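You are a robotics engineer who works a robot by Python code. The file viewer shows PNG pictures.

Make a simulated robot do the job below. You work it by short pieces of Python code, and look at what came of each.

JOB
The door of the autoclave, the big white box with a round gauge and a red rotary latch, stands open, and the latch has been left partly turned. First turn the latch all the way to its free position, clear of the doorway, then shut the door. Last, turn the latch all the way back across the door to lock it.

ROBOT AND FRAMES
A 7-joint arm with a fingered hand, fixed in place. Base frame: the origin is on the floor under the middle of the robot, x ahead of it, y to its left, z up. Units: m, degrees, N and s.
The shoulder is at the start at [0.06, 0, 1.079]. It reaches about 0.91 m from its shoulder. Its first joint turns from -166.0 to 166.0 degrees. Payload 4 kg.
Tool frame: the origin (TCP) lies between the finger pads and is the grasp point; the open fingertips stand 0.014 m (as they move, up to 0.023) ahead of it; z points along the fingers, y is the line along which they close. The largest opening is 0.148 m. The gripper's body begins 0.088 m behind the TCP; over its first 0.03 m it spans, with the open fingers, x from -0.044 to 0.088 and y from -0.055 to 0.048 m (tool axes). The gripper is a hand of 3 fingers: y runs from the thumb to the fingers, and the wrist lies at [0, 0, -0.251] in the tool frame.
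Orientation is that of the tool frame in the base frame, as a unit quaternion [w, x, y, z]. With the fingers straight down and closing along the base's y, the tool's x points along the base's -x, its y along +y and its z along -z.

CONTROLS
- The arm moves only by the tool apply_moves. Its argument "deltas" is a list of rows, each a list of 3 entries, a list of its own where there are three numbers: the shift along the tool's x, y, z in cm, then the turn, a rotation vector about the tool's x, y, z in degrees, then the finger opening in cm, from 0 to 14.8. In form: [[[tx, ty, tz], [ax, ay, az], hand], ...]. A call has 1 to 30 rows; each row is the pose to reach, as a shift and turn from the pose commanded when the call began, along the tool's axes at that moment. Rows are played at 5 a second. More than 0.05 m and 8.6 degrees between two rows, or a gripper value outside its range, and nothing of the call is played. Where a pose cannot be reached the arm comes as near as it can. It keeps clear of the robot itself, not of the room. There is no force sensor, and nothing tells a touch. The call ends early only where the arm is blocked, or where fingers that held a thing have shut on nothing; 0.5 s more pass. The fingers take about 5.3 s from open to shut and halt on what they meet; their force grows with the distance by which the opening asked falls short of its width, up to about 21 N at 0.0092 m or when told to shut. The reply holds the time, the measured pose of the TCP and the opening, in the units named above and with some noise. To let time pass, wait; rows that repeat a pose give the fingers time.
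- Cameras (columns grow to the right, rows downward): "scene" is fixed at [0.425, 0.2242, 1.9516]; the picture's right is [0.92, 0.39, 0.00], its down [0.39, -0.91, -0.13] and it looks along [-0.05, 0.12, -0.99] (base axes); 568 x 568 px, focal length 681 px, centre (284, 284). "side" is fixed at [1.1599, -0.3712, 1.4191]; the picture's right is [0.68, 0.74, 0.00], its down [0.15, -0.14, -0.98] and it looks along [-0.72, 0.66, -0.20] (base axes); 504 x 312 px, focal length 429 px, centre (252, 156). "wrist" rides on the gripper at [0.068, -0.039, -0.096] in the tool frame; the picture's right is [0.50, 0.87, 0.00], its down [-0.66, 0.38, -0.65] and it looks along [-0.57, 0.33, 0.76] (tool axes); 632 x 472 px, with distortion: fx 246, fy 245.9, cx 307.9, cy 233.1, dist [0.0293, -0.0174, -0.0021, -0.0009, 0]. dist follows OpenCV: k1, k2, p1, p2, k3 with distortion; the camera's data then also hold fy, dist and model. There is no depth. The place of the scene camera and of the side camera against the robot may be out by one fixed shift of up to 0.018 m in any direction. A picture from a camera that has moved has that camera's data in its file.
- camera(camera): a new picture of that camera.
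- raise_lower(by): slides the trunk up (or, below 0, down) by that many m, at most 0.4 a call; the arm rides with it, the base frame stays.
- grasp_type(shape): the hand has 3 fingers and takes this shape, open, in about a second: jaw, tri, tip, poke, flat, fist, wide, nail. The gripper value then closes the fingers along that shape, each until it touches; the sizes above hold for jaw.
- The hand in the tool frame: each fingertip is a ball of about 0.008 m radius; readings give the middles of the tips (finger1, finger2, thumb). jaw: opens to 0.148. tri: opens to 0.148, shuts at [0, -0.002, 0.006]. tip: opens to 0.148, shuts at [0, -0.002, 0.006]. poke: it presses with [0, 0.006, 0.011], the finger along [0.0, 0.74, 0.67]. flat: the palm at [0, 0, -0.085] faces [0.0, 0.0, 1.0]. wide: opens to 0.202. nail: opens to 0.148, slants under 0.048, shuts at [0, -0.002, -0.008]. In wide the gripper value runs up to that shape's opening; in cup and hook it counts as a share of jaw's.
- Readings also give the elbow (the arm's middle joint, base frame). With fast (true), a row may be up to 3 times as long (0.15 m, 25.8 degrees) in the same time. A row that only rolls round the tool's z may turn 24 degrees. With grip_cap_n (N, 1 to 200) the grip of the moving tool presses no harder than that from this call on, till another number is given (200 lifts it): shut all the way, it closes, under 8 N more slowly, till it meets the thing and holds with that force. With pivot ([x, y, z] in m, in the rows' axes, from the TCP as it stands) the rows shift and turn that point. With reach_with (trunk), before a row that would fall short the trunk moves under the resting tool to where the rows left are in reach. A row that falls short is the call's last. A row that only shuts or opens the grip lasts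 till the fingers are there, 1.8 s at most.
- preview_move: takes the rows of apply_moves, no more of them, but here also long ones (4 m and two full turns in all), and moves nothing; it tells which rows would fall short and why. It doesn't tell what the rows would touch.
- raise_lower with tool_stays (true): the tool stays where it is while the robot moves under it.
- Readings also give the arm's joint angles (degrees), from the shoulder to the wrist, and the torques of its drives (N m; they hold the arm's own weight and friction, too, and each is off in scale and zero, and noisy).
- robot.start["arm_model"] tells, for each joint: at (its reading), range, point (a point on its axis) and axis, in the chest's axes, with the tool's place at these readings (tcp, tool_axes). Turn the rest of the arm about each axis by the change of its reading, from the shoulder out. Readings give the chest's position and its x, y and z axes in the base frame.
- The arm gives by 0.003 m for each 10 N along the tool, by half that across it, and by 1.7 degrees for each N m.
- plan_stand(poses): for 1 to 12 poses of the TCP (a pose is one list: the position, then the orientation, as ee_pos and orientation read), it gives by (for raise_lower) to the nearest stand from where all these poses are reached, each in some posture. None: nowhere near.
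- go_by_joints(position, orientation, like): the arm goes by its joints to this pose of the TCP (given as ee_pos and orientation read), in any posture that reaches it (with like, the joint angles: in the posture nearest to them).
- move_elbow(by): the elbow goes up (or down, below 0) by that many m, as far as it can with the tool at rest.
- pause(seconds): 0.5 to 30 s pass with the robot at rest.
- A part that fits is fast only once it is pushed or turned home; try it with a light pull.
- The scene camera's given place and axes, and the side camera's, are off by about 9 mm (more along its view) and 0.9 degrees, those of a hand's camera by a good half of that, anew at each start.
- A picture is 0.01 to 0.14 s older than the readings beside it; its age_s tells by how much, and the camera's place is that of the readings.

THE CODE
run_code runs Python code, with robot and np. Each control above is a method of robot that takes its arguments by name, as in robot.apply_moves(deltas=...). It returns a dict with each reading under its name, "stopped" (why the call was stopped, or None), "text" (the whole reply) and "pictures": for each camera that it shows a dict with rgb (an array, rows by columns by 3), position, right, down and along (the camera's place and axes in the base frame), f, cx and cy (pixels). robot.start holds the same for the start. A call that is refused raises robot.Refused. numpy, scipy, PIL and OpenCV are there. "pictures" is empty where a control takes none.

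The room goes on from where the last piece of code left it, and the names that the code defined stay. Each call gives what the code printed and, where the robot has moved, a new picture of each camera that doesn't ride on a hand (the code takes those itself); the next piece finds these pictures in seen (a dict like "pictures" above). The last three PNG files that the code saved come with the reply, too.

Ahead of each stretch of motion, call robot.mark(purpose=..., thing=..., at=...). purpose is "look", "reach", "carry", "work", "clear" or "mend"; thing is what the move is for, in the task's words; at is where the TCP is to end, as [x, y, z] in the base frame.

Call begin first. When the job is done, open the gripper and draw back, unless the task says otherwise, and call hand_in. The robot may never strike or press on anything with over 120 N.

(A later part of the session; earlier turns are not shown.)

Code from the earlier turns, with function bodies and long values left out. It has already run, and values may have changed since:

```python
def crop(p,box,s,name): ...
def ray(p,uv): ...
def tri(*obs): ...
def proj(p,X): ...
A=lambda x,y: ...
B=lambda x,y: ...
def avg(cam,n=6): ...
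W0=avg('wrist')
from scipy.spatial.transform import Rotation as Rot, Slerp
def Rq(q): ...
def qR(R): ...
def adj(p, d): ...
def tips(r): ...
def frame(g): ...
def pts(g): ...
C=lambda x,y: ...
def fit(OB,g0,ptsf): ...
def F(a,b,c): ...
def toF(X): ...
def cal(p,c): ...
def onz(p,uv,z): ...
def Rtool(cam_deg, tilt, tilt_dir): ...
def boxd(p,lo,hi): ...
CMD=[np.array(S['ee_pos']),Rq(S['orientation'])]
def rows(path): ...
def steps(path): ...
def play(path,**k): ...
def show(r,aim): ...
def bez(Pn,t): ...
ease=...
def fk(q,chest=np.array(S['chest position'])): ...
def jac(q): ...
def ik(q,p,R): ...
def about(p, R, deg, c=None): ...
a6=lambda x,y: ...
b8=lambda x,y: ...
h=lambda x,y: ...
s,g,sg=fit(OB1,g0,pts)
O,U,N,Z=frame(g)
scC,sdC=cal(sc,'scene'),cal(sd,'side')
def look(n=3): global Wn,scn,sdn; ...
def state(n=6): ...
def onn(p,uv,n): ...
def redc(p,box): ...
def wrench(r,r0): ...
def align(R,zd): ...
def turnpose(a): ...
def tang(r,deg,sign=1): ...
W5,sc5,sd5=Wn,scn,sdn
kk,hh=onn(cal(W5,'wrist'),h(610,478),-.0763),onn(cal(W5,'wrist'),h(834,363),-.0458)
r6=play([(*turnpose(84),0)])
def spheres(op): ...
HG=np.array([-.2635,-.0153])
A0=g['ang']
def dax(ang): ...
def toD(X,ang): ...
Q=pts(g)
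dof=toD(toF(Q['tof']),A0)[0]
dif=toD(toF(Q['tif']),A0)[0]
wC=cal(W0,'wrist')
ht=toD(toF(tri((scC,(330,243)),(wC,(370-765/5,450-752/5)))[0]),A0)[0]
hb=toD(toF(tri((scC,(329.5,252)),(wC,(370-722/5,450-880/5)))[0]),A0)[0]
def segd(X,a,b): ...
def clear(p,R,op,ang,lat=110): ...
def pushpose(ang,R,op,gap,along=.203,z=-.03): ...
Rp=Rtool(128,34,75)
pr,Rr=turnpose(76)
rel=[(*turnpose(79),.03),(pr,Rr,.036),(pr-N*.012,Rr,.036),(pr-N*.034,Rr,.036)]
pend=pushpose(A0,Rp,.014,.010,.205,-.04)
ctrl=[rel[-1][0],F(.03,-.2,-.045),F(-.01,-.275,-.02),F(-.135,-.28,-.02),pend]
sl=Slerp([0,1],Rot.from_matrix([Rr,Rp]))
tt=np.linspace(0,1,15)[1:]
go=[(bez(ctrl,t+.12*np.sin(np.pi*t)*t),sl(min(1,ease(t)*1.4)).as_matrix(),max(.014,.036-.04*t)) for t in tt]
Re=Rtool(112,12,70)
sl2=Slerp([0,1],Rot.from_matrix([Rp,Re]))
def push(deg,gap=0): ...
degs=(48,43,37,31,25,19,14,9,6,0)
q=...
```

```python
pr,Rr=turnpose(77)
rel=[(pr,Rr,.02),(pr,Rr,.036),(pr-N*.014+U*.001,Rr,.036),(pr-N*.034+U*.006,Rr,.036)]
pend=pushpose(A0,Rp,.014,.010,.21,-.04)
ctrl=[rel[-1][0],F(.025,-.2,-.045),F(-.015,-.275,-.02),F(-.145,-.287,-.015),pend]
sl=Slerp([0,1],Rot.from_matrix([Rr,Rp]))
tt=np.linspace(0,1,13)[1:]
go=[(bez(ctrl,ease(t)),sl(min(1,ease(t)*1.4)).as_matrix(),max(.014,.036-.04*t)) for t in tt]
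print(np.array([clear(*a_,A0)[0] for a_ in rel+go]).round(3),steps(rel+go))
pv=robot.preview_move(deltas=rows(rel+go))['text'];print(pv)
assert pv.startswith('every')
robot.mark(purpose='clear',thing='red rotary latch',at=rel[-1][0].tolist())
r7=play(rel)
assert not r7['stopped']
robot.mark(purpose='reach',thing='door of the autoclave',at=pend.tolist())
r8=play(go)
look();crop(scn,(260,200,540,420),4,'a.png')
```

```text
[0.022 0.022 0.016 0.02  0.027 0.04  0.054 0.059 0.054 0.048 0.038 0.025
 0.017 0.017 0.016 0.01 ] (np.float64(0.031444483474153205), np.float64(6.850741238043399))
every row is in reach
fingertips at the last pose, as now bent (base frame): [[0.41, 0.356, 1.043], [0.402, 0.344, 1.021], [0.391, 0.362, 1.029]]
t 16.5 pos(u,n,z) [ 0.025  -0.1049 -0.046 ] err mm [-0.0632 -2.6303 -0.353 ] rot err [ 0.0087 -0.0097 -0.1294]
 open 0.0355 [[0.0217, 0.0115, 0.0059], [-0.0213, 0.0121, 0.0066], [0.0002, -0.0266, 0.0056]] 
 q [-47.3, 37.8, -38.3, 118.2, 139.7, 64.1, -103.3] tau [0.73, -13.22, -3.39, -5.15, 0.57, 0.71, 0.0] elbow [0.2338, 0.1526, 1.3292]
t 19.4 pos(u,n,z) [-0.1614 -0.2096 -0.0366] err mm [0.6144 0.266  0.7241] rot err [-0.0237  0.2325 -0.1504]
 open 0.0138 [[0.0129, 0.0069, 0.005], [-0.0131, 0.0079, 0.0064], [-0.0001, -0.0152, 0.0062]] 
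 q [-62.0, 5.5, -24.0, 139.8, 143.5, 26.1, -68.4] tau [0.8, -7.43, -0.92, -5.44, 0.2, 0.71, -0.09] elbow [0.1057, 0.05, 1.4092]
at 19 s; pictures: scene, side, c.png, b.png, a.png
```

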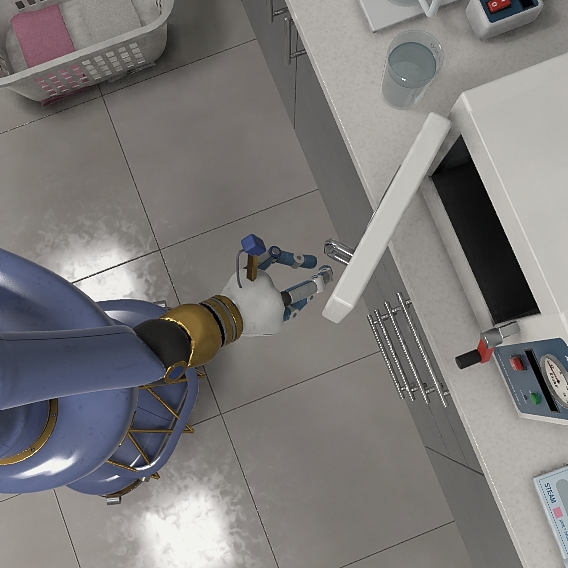

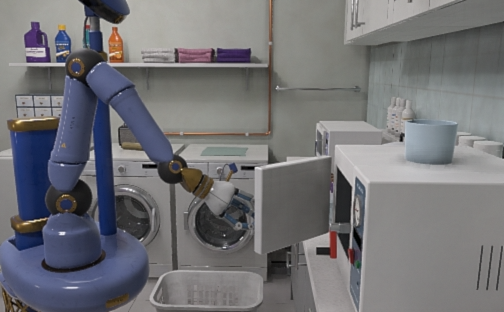

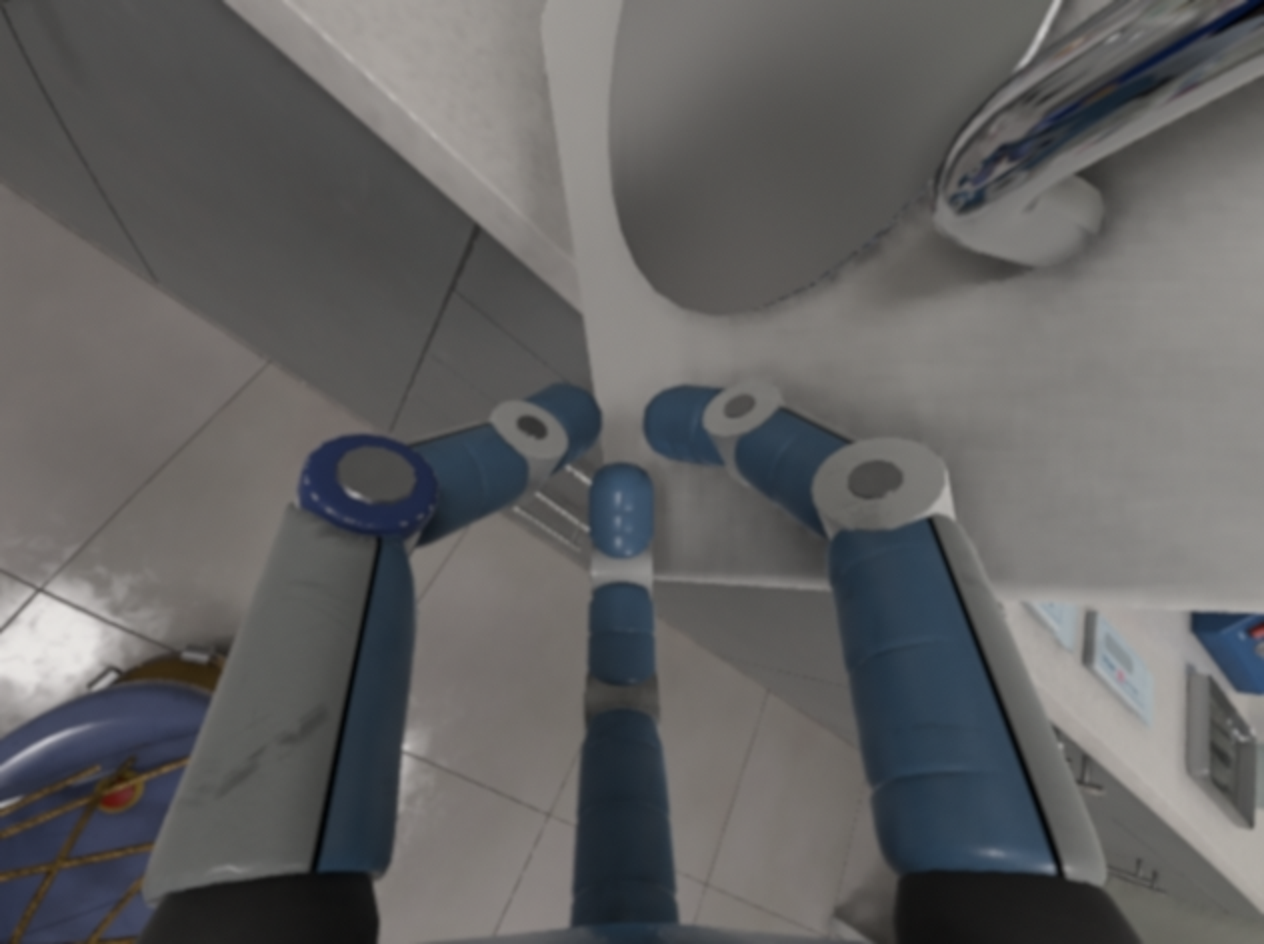

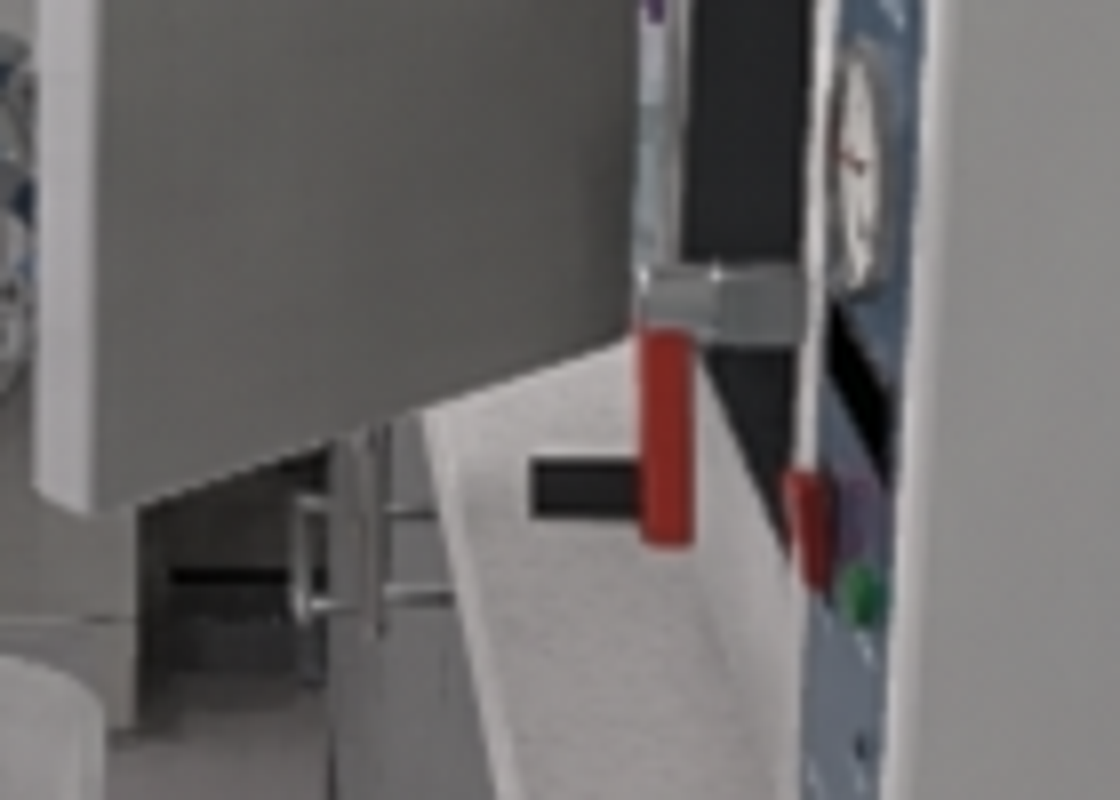

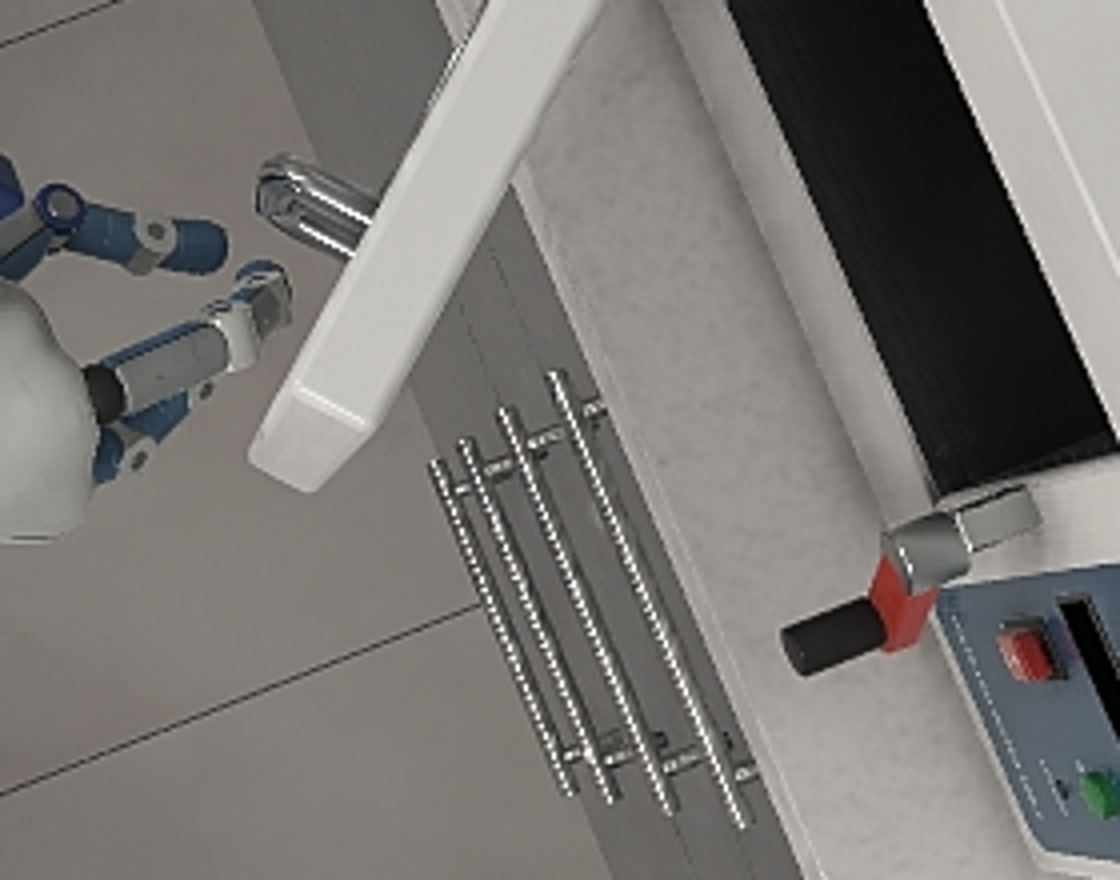

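```python
W8,sc8,sd8=Wn,scn,sdn
o,d=ray(cal(W8,'wrist'),h(1055,258));o=toD(toF(o),A0)[0];d=toD(toF(cal(W8,'wrist')['position']+d),A0)[0]-o
print('handle foot, lower edge',o+d*(dof[1]-o[1])/d[1])
def push(deg,gap=0):
    t=np.clip(1-deg/np.degrees(A0),0,1);R=sl2(min(1,t*1.1)).as_matrix();return pushpose(np.radians(deg),R,.014,gap,.21,-.04),R,.014
path=[push(d) for d in(50.5,48,45,41.5,37.5,33.5,29.5,25.5,21.5,17.5,14,10.5,7.5,5,3,1.8)]
robot.mark(purpose='work',thing='door of the autoclave',at=push(0)[0].tolist())
r9=play(path);print(wrench(r9,r7))
look();crop(scn,(368,80,568,400),4,'a.png');crop(sdn,(270,135,390,290),7,'b.png')
```

```text
handle foot, lower edge [ 0.199  -0.0154  0.0377]
t 23.1 pos(u,n,z) [-0.0547 -0.0538 -0.038 ] err mm [-0.6368 -0.4534  1.048 ] rot err [-0.1096 -0.0115  0.0449]
 open 0.0137 [[0.0123, 0.0074, 0.0066], [-0.0131, 0.0079, 0.0064], [-0.0001, -0.0152, 0.0062]] 
 q [-49.1, 36.6, -25.6, 114.8, 151.8, 55.8, -53.3] tau [0.67, -13.47, -2.24, -5.48, 0.46, 0.73, -0.03] elbow [0.219, 0.1601, 1.331]
[-0.7897  0.8746  0.1089]
at 23 s; pictures: scene, side, c.png, a.png, b.png
```

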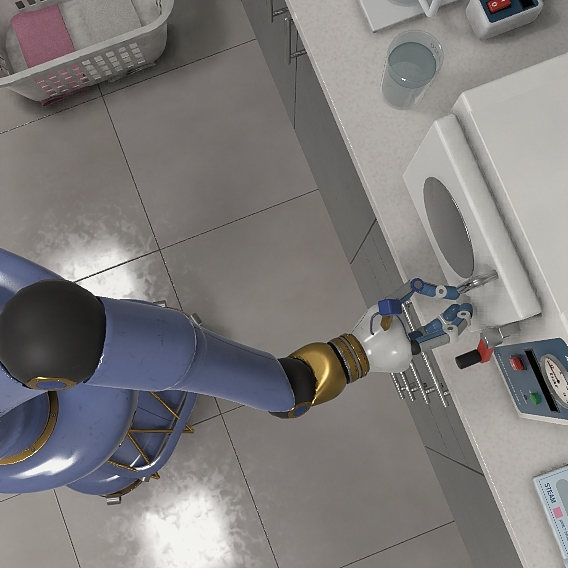

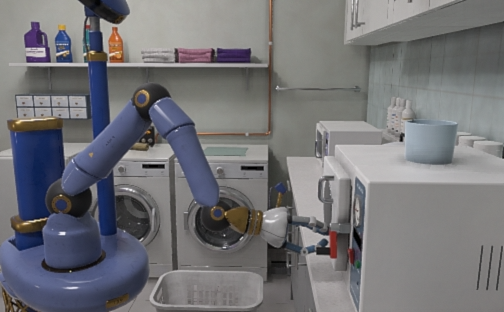

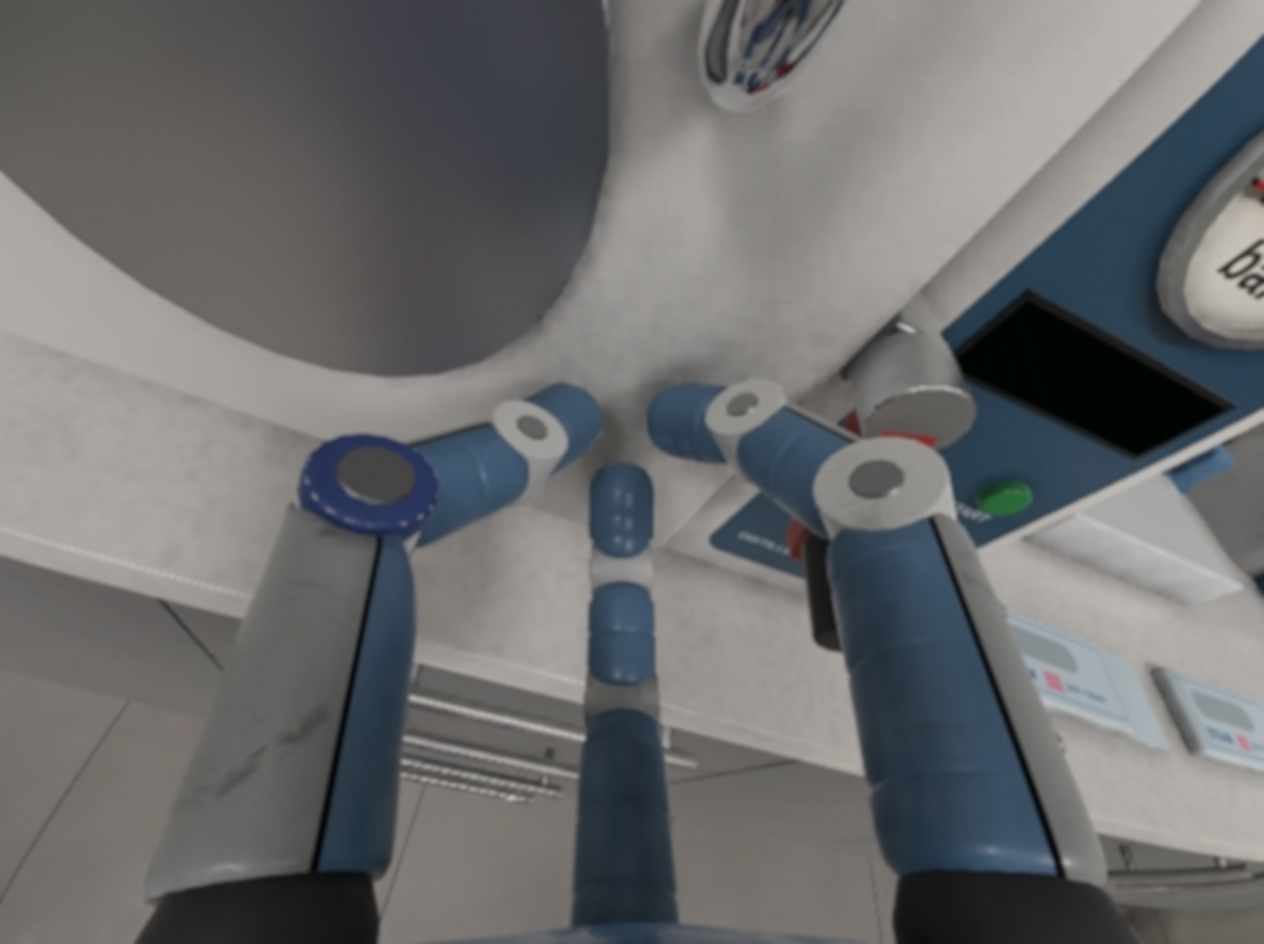

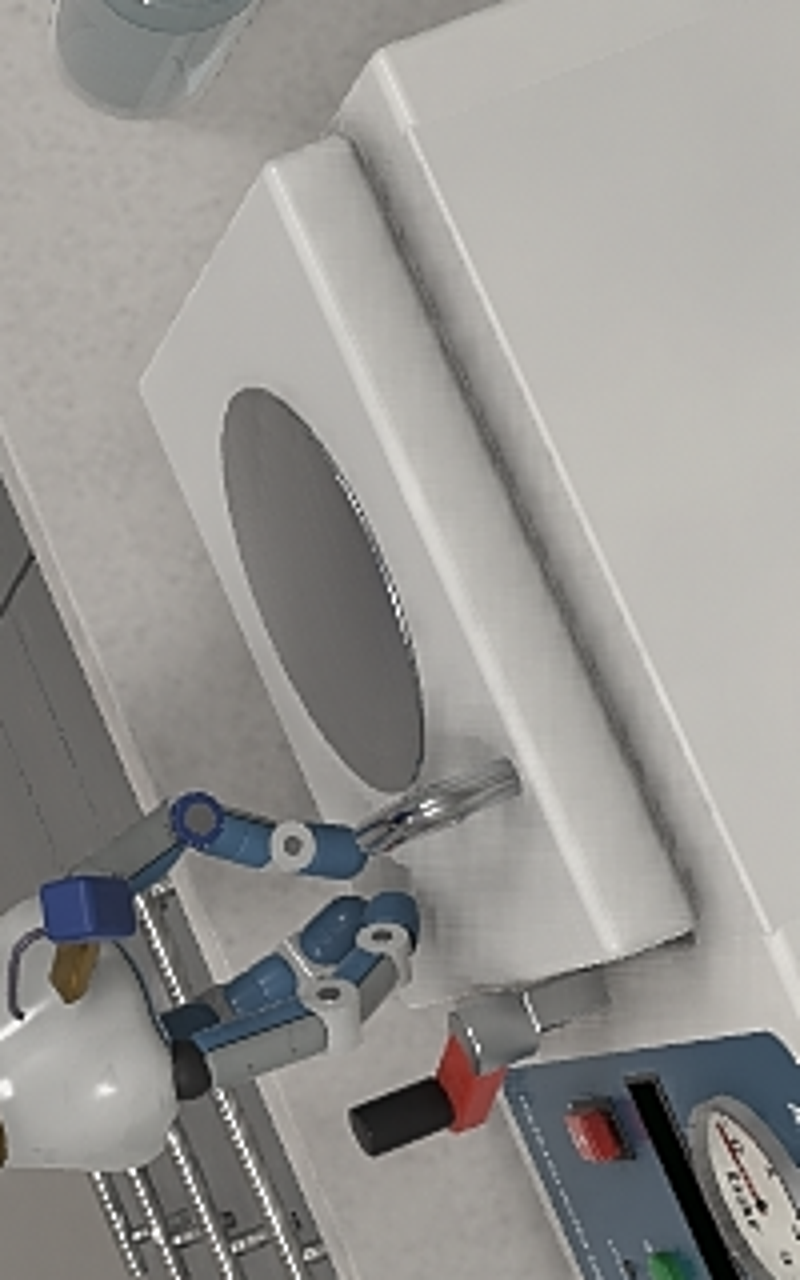

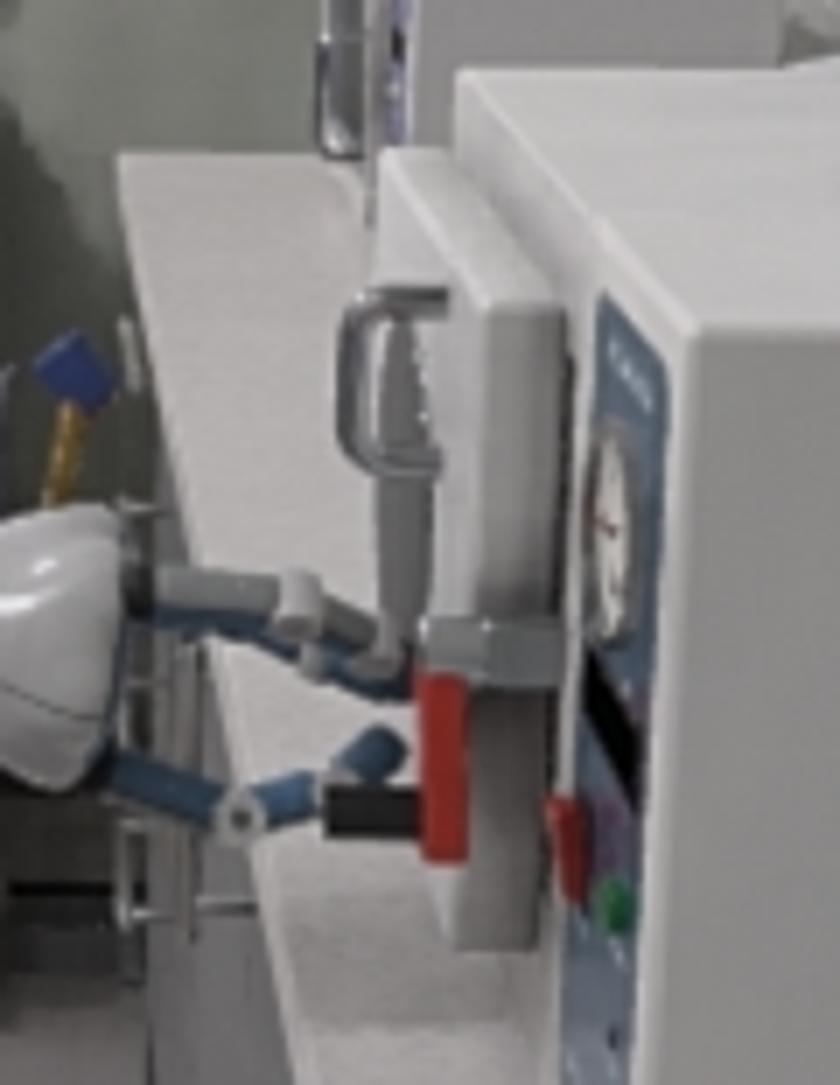

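```python
W9,sc9,sd9=Wn,scn,sdn
print('free corner',toF(tri((scC,(522.3,320)),(sdC,(339,178.3)))[0]),'hinge corner',toF(onz(scC,(368+266/4,80+160/4),O[2]+.1072)))
print([toF(x) for x in tips(r9)])
p9,R9=CMD[0].copy(),CMD[1].copy()
r10=play([(p9+N*d,R9,.014) for d in(.004,.007,.009)]);print(wrench(r10,r9),[toF(x) for x in tips(r10)])
look();crop(scn,(368,80,568,400),4,'a.png');crop(sdn,(270,135,390,290),7,'b.png')
```

```text
free corner [-0.0125 -0.0297  0.108 ] hinge corner [-0.2591 -0.0302  0.1072]
[array([-0.0463, -0.0445, -0.0284]), array([-0.0491, -0.0499, -0.0531]), array([-0.0702, -0.0485, -0.0371])]
t 24.1 pos(u,n,z) [-0.0534 -0.0457 -0.038 ] err mm [ 0.668  -1.3154  1.048 ] rot err [-0.0031  0.049   0.1393]
 open 0.014 [[0.0107, 0.0067, 0.0046], [-0.0131, 0.0079, 0.0064], [-0.0001, -0.0152, 0.0062]] 
 q [-49.0, 37.4, -25.3, 113.1, 152.0, 55.1, -52.9] tau [-0.71, -13.19, -1.38, -6.5, 0.37, 0.77, -0.06] elbow [0.2215, 0.166, 1.3245]
[-1.1606  4.3973 -0.7612] [array([-0.0457, -0.0387, -0.0295]), array([-0.0478, -0.0417, -0.0531]), array([-0.0689, -0.0403, -0.0371])]
at 24 s; pictures: scene, side, c.png, a.png, b.png
```

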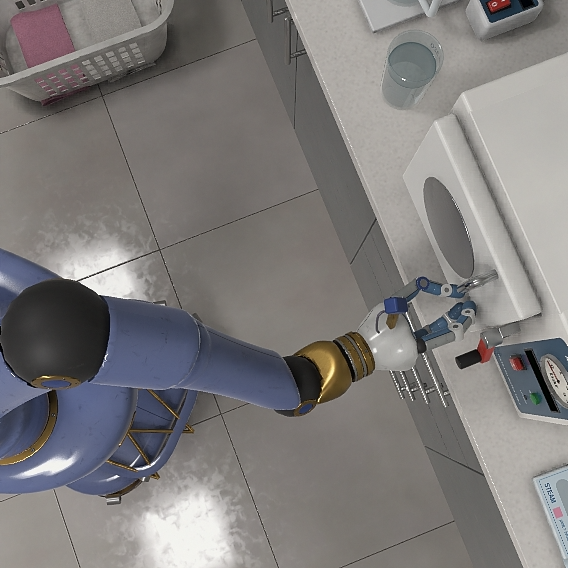

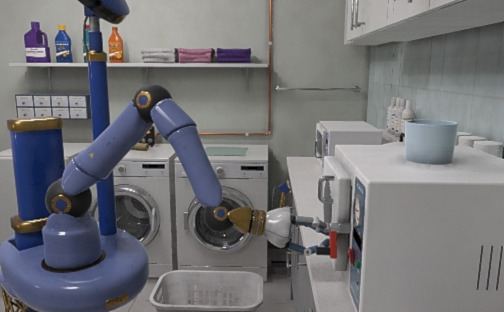

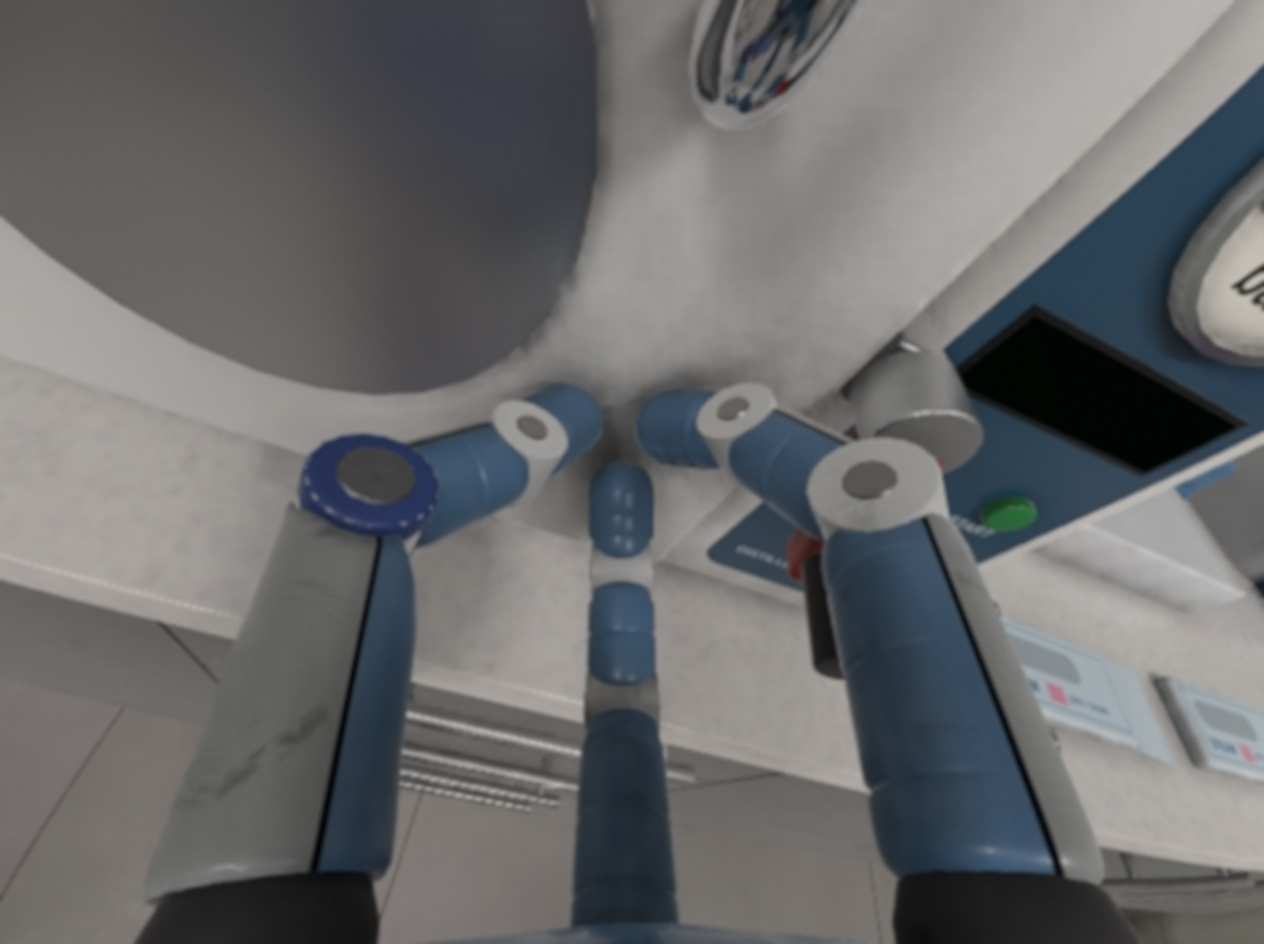

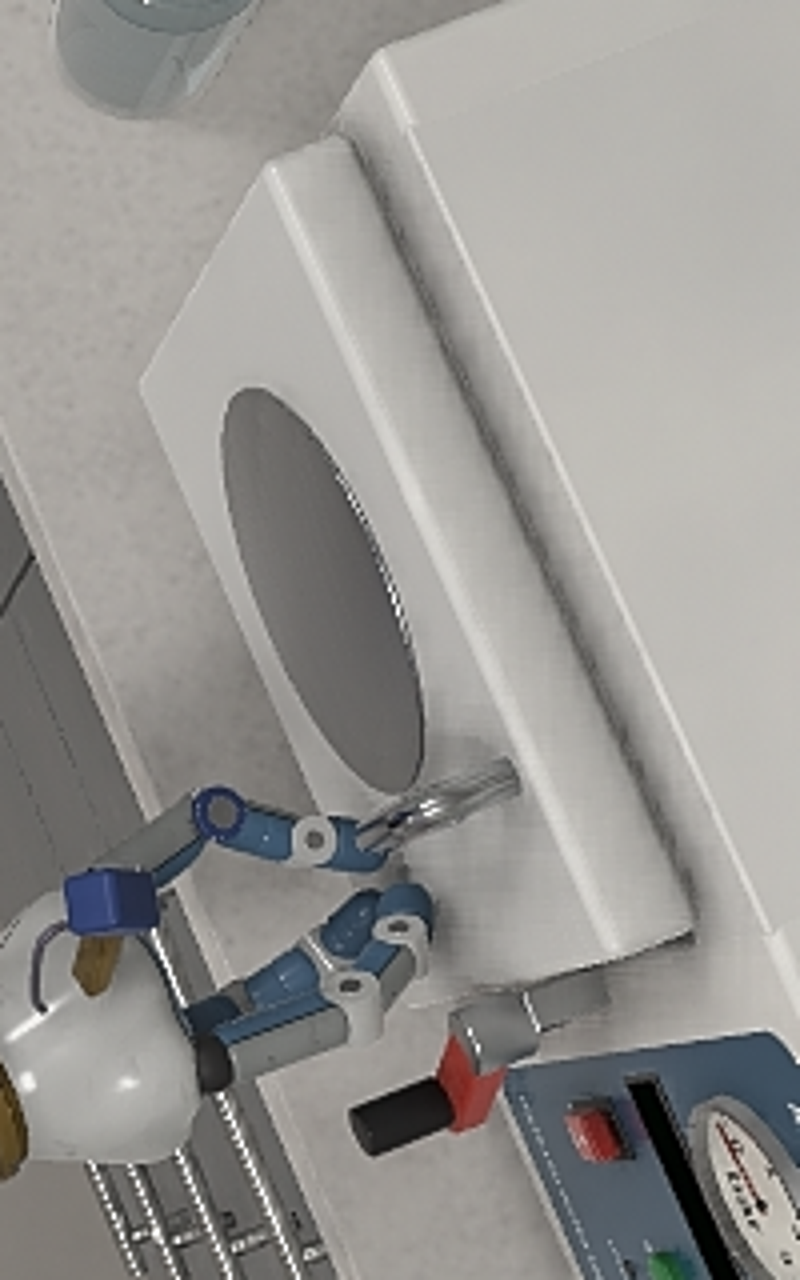

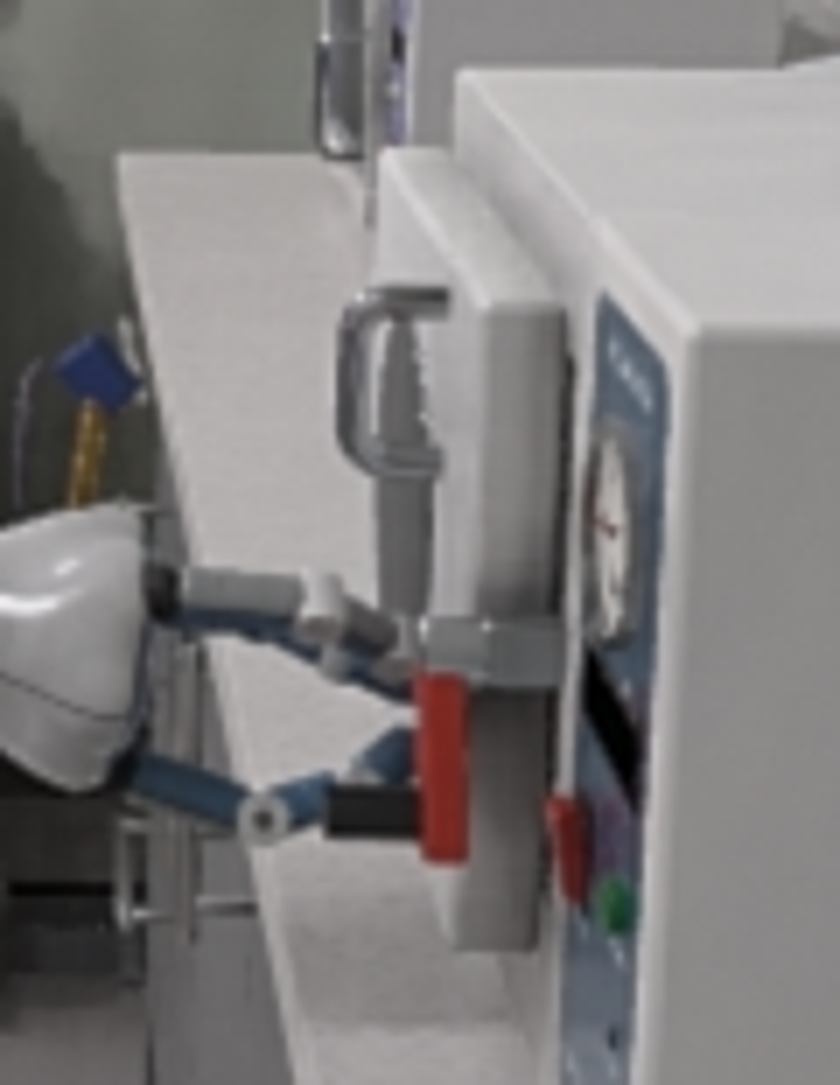

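```python
kt=toF(tri((scC,(458.3,363)),(sdC,(316.4,251)))[0]);print('knob',kt)
K2=F(.0172,-.062,-.0472)
R2=Rtool(112,12,70);p2=K2-R2[:,2]*.005
ctrl=[CMD[0],F(-.056,-.115,-.039),F(-.02,-.115,-.043),F(.024,-.135,-.046),F(.018,-.10,-.046),p2]
tt=np.linspace(0,1,12)[1:]
ops=[.014,.018,.024,.03,.035,.038,.038,.038,.036,.033,.03]
path=[(bez(ctrl,ease(t)),R2,o) for t,o in zip(tt,ops)]
for a_ in path:print(toF(a_[0]),clear(*a_,0).round(3))
q=r10['joint angles']
for d in range(0,125,15):
    a_=about(p2,R2,-d);q=ik(q,*a_);print(d,clear(*a_,.016,0,110-d).round(3),q.round())
pv=robot.preview_move(deltas=rows(path+[(*about(p2,R2,-d),.016) for d in range(8,129,8)]))['text'];print(pv)
cl=np.min([clear(*a_,0) for a_ in path],0)
if pv.startswith('every') and cl.min()>.004:
    robot.mark(purpose='reach',thing='red rotary latch',at=p2.tolist())
    r11=play(path+[(p2,R2,0)]);print(wrench(r11,r9));look()
```

```text
knob [ 0.0171 -0.0761 -0.0478]
[-0.0535 -0.0624 -0.0391] [0.016 0.039 0.047 0.051 0.023 0.043]
[-0.0493 -0.081  -0.0396] [0.034 0.045 0.065 0.058 0.032 0.04 ]
[-0.0404 -0.0968 -0.0405] [0.049 0.056 0.08  0.058 0.04  0.036]
[-0.0275 -0.1081 -0.0418] [0.06  0.069 0.091 0.06  0.045 0.03 ]
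[-0.0129 -0.1142 -0.0431] [0.067 0.075 0.096 0.06  0.049 0.026]
[ 0.0006 -0.1148 -0.0443] [0.072 0.079 0.097 0.059 0.051 0.023]
[ 0.0104 -0.1099 -0.0452] [0.068 0.08  0.092 0.056 0.05  0.02 ]
[ 0.0158 -0.1004 -0.0458] [0.058 0.078 0.082 0.051 0.045 0.015]
[ 0.0177 -0.0883 -0.046 ] [0.046 0.074 0.07  0.047 0.037 0.01 ]
[ 0.0178 -0.0763 -0.0462] [0.034 0.07  0.059 0.046 0.031 0.007]
[ 0.0176 -0.0669 -0.0462] [0.025 0.066 0.049 0.043 0.026 0.005]
0 [ 0.027  0.067  0.051  0.046  0.028 -0.001] [-41.  40. -27. 112. 143.  61. -48.]
15 [ 0.024  0.058  0.051  0.039  0.028 -0.001] [-37.  40. -23. 112. 141.  63. -36.]
30 [ 0.024  0.049  0.051  0.038  0.028 -0.001] [-34.  40. -19. 112. 141.  65. -24.]
45 [ 0.021  0.042  0.051  0.043  0.028 -0.001] [-31.  40. -14. 112. 141.  68. -12.]
60 [ 0.02   0.033  0.051  0.053  0.028 -0.001] [-29.  40. -10. 113. 142.  70.  -0.]
75 [ 0.02   0.024  0.051  0.068  0.028 -0.001] [-26.  40.  -6. 114. 143.  72.  11.]
90 [ 0.02   0.018  0.051  0.074  0.028 -0.001] [-24.  40.  -2. 114. 145.  73.  23.]
105 [ 0.02   0.016  0.051  0.076  0.028 -0.001] [-22.  40.   3. 115. 148.  75.  34.]
120 [ 0.02   0.008  0.051  0.082  0.028 -0.001] [-19.  39.   7. 116. 151.  75.  45.]
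every row is in reach
fingertips at the last pose, as now bent (base frame): [[0.591, 0.372, 1.074], [0.576, 0.381, 1.091], [0.594, 0.365, 1.097]]
t 28.0 pos(u,n,z) [ 0.0175 -0.0667 -0.0466] err mm [-0.0184  0.1797 -0.352 ] rot err [-0.1096 -0.0115  0.0449]
 open 0.0154 [[0.0133, 0.0062, 0.0062], [-0.0128, 0.0068, 0.0049], [0.001, -0.0137, 0.0048]] 
 q [-41.1, 40.0, -28.2, 111.8, 142.9, 61.6, -47.9] tau [-0.08, -12.87, -2.28, -4.73, 0.33, 0.57, -0.03] elbow [0.2533, 0.1461, 1.3159]
[-0.9013 -1.2825 -0.7883]
at 28 s; pictures: scene, side, c.png, a.png, b.png
```

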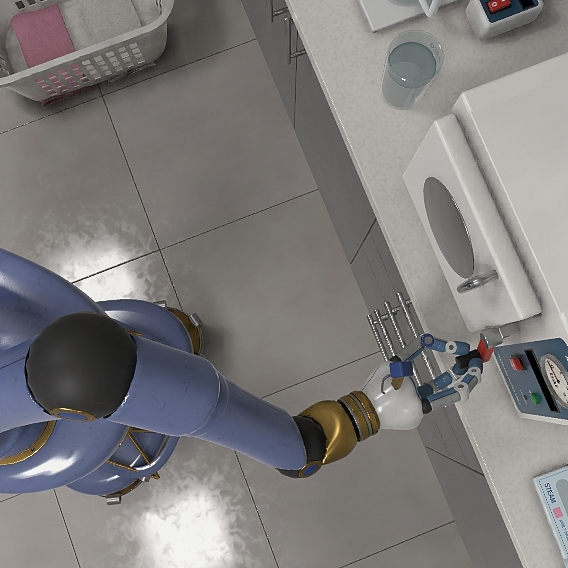

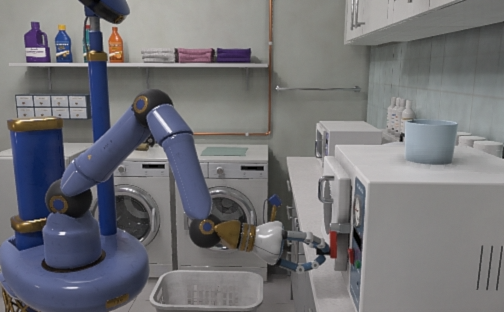

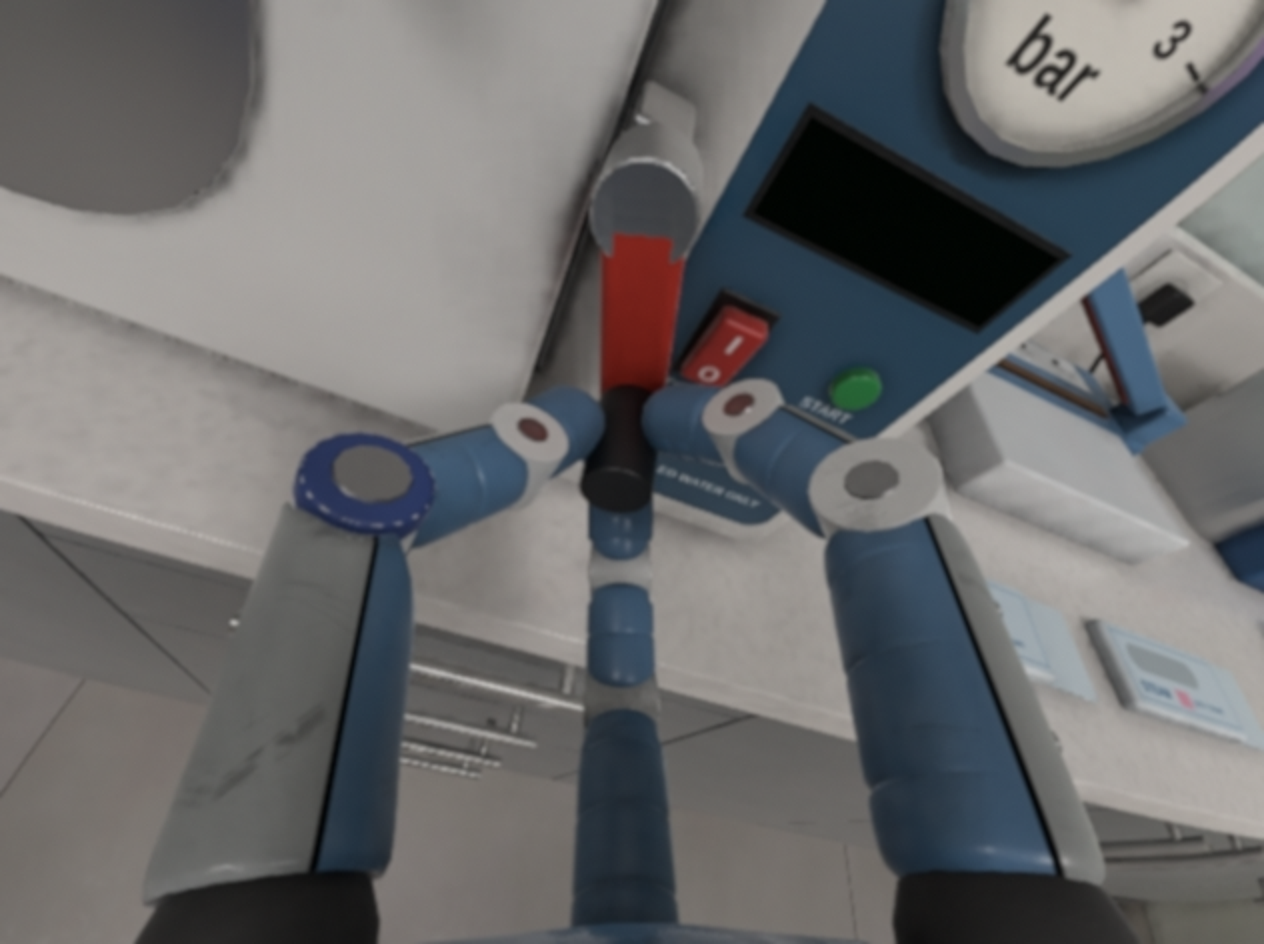

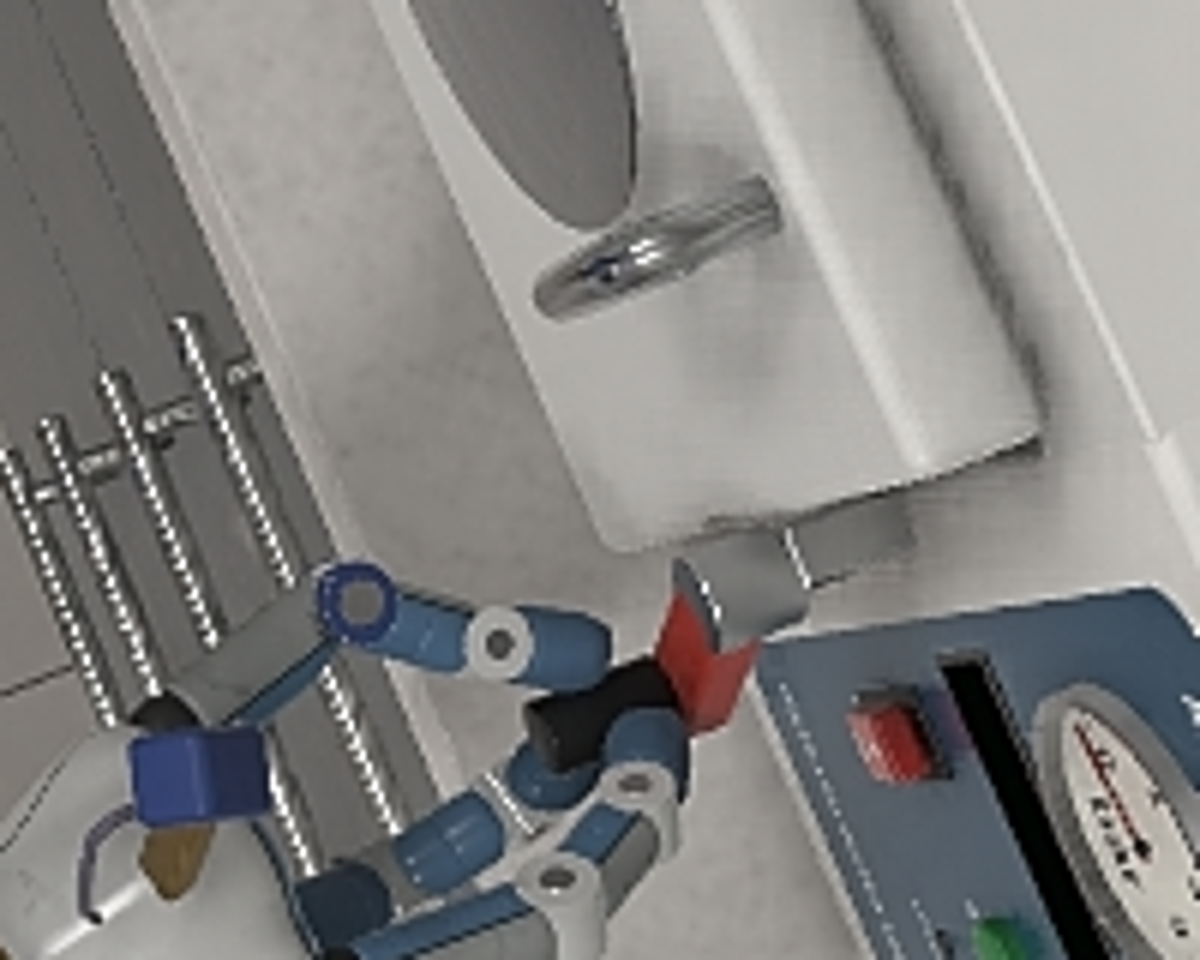

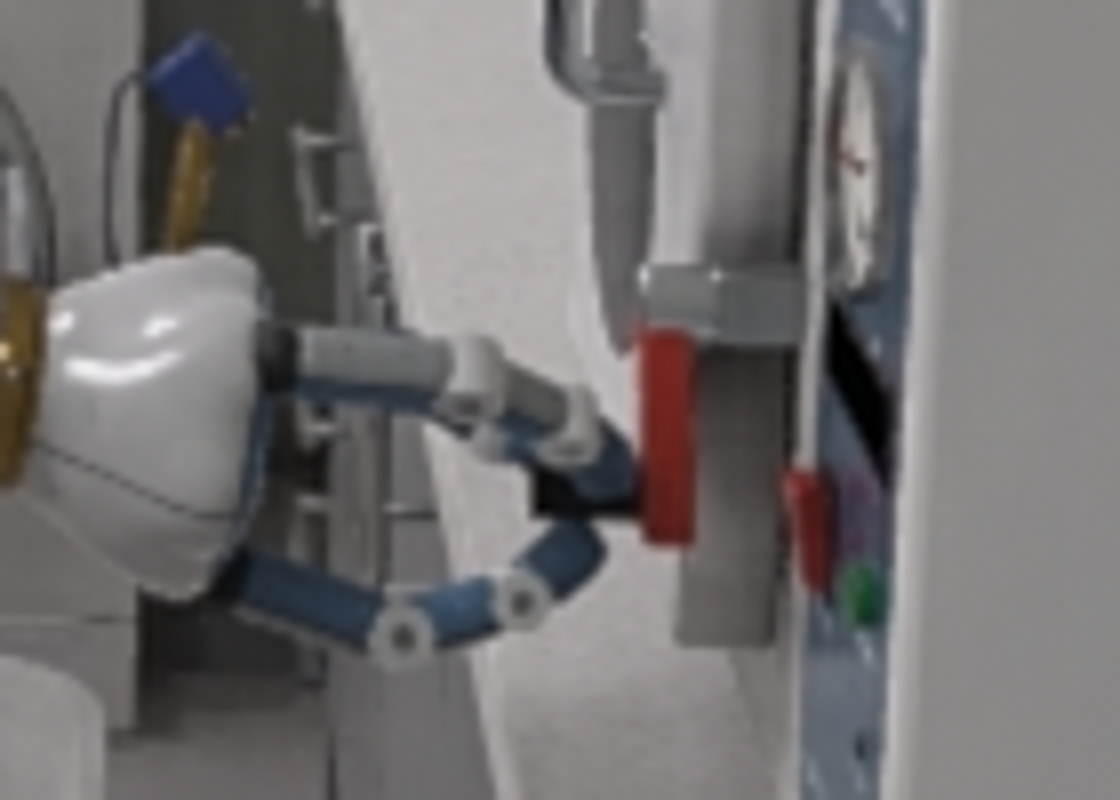

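```python
path=[(*about(p2,R2,-d),0) for d in(2,6,12,18,24,31,38,45,52,59,66,73,80,87,94,100,105,109,112,115,117)]
robot.mark(purpose='work',thing='red rotary latch',at=about(p2,R2,-110)[0].tolist())
r12=play(path);print(tang(r12,0,-1),wrench(r12,r11))
look()
```

```text
t 32.5 pos(u,n,z) [-0.0484 -0.0672  0.0019] err mm [ 0.7914 -0.2753 -3.4179] rot err [-0.5815  0.0577 -0.192 ]
 open 0.0143 [[0.0141, 0.0088, 0.0056], [-0.0112, 0.0098, 0.0049], [0.0, -0.0121, 0.0051]] 
 q [-19.4, 39.5, 6.3, 116.2, 150.3, 74.9, 42.8] tau [0.25, -20.84, 2.66, -9.65, 0.41, 3.51, -0.05] elbow [0.2872, 0.0854, 1.3156]
(12.384949899773293, 3.417914690777346) [-2.1873  0.6702 13.3167]
at 32 s; pictures: scene, side, c.png, a.png, b.png
```

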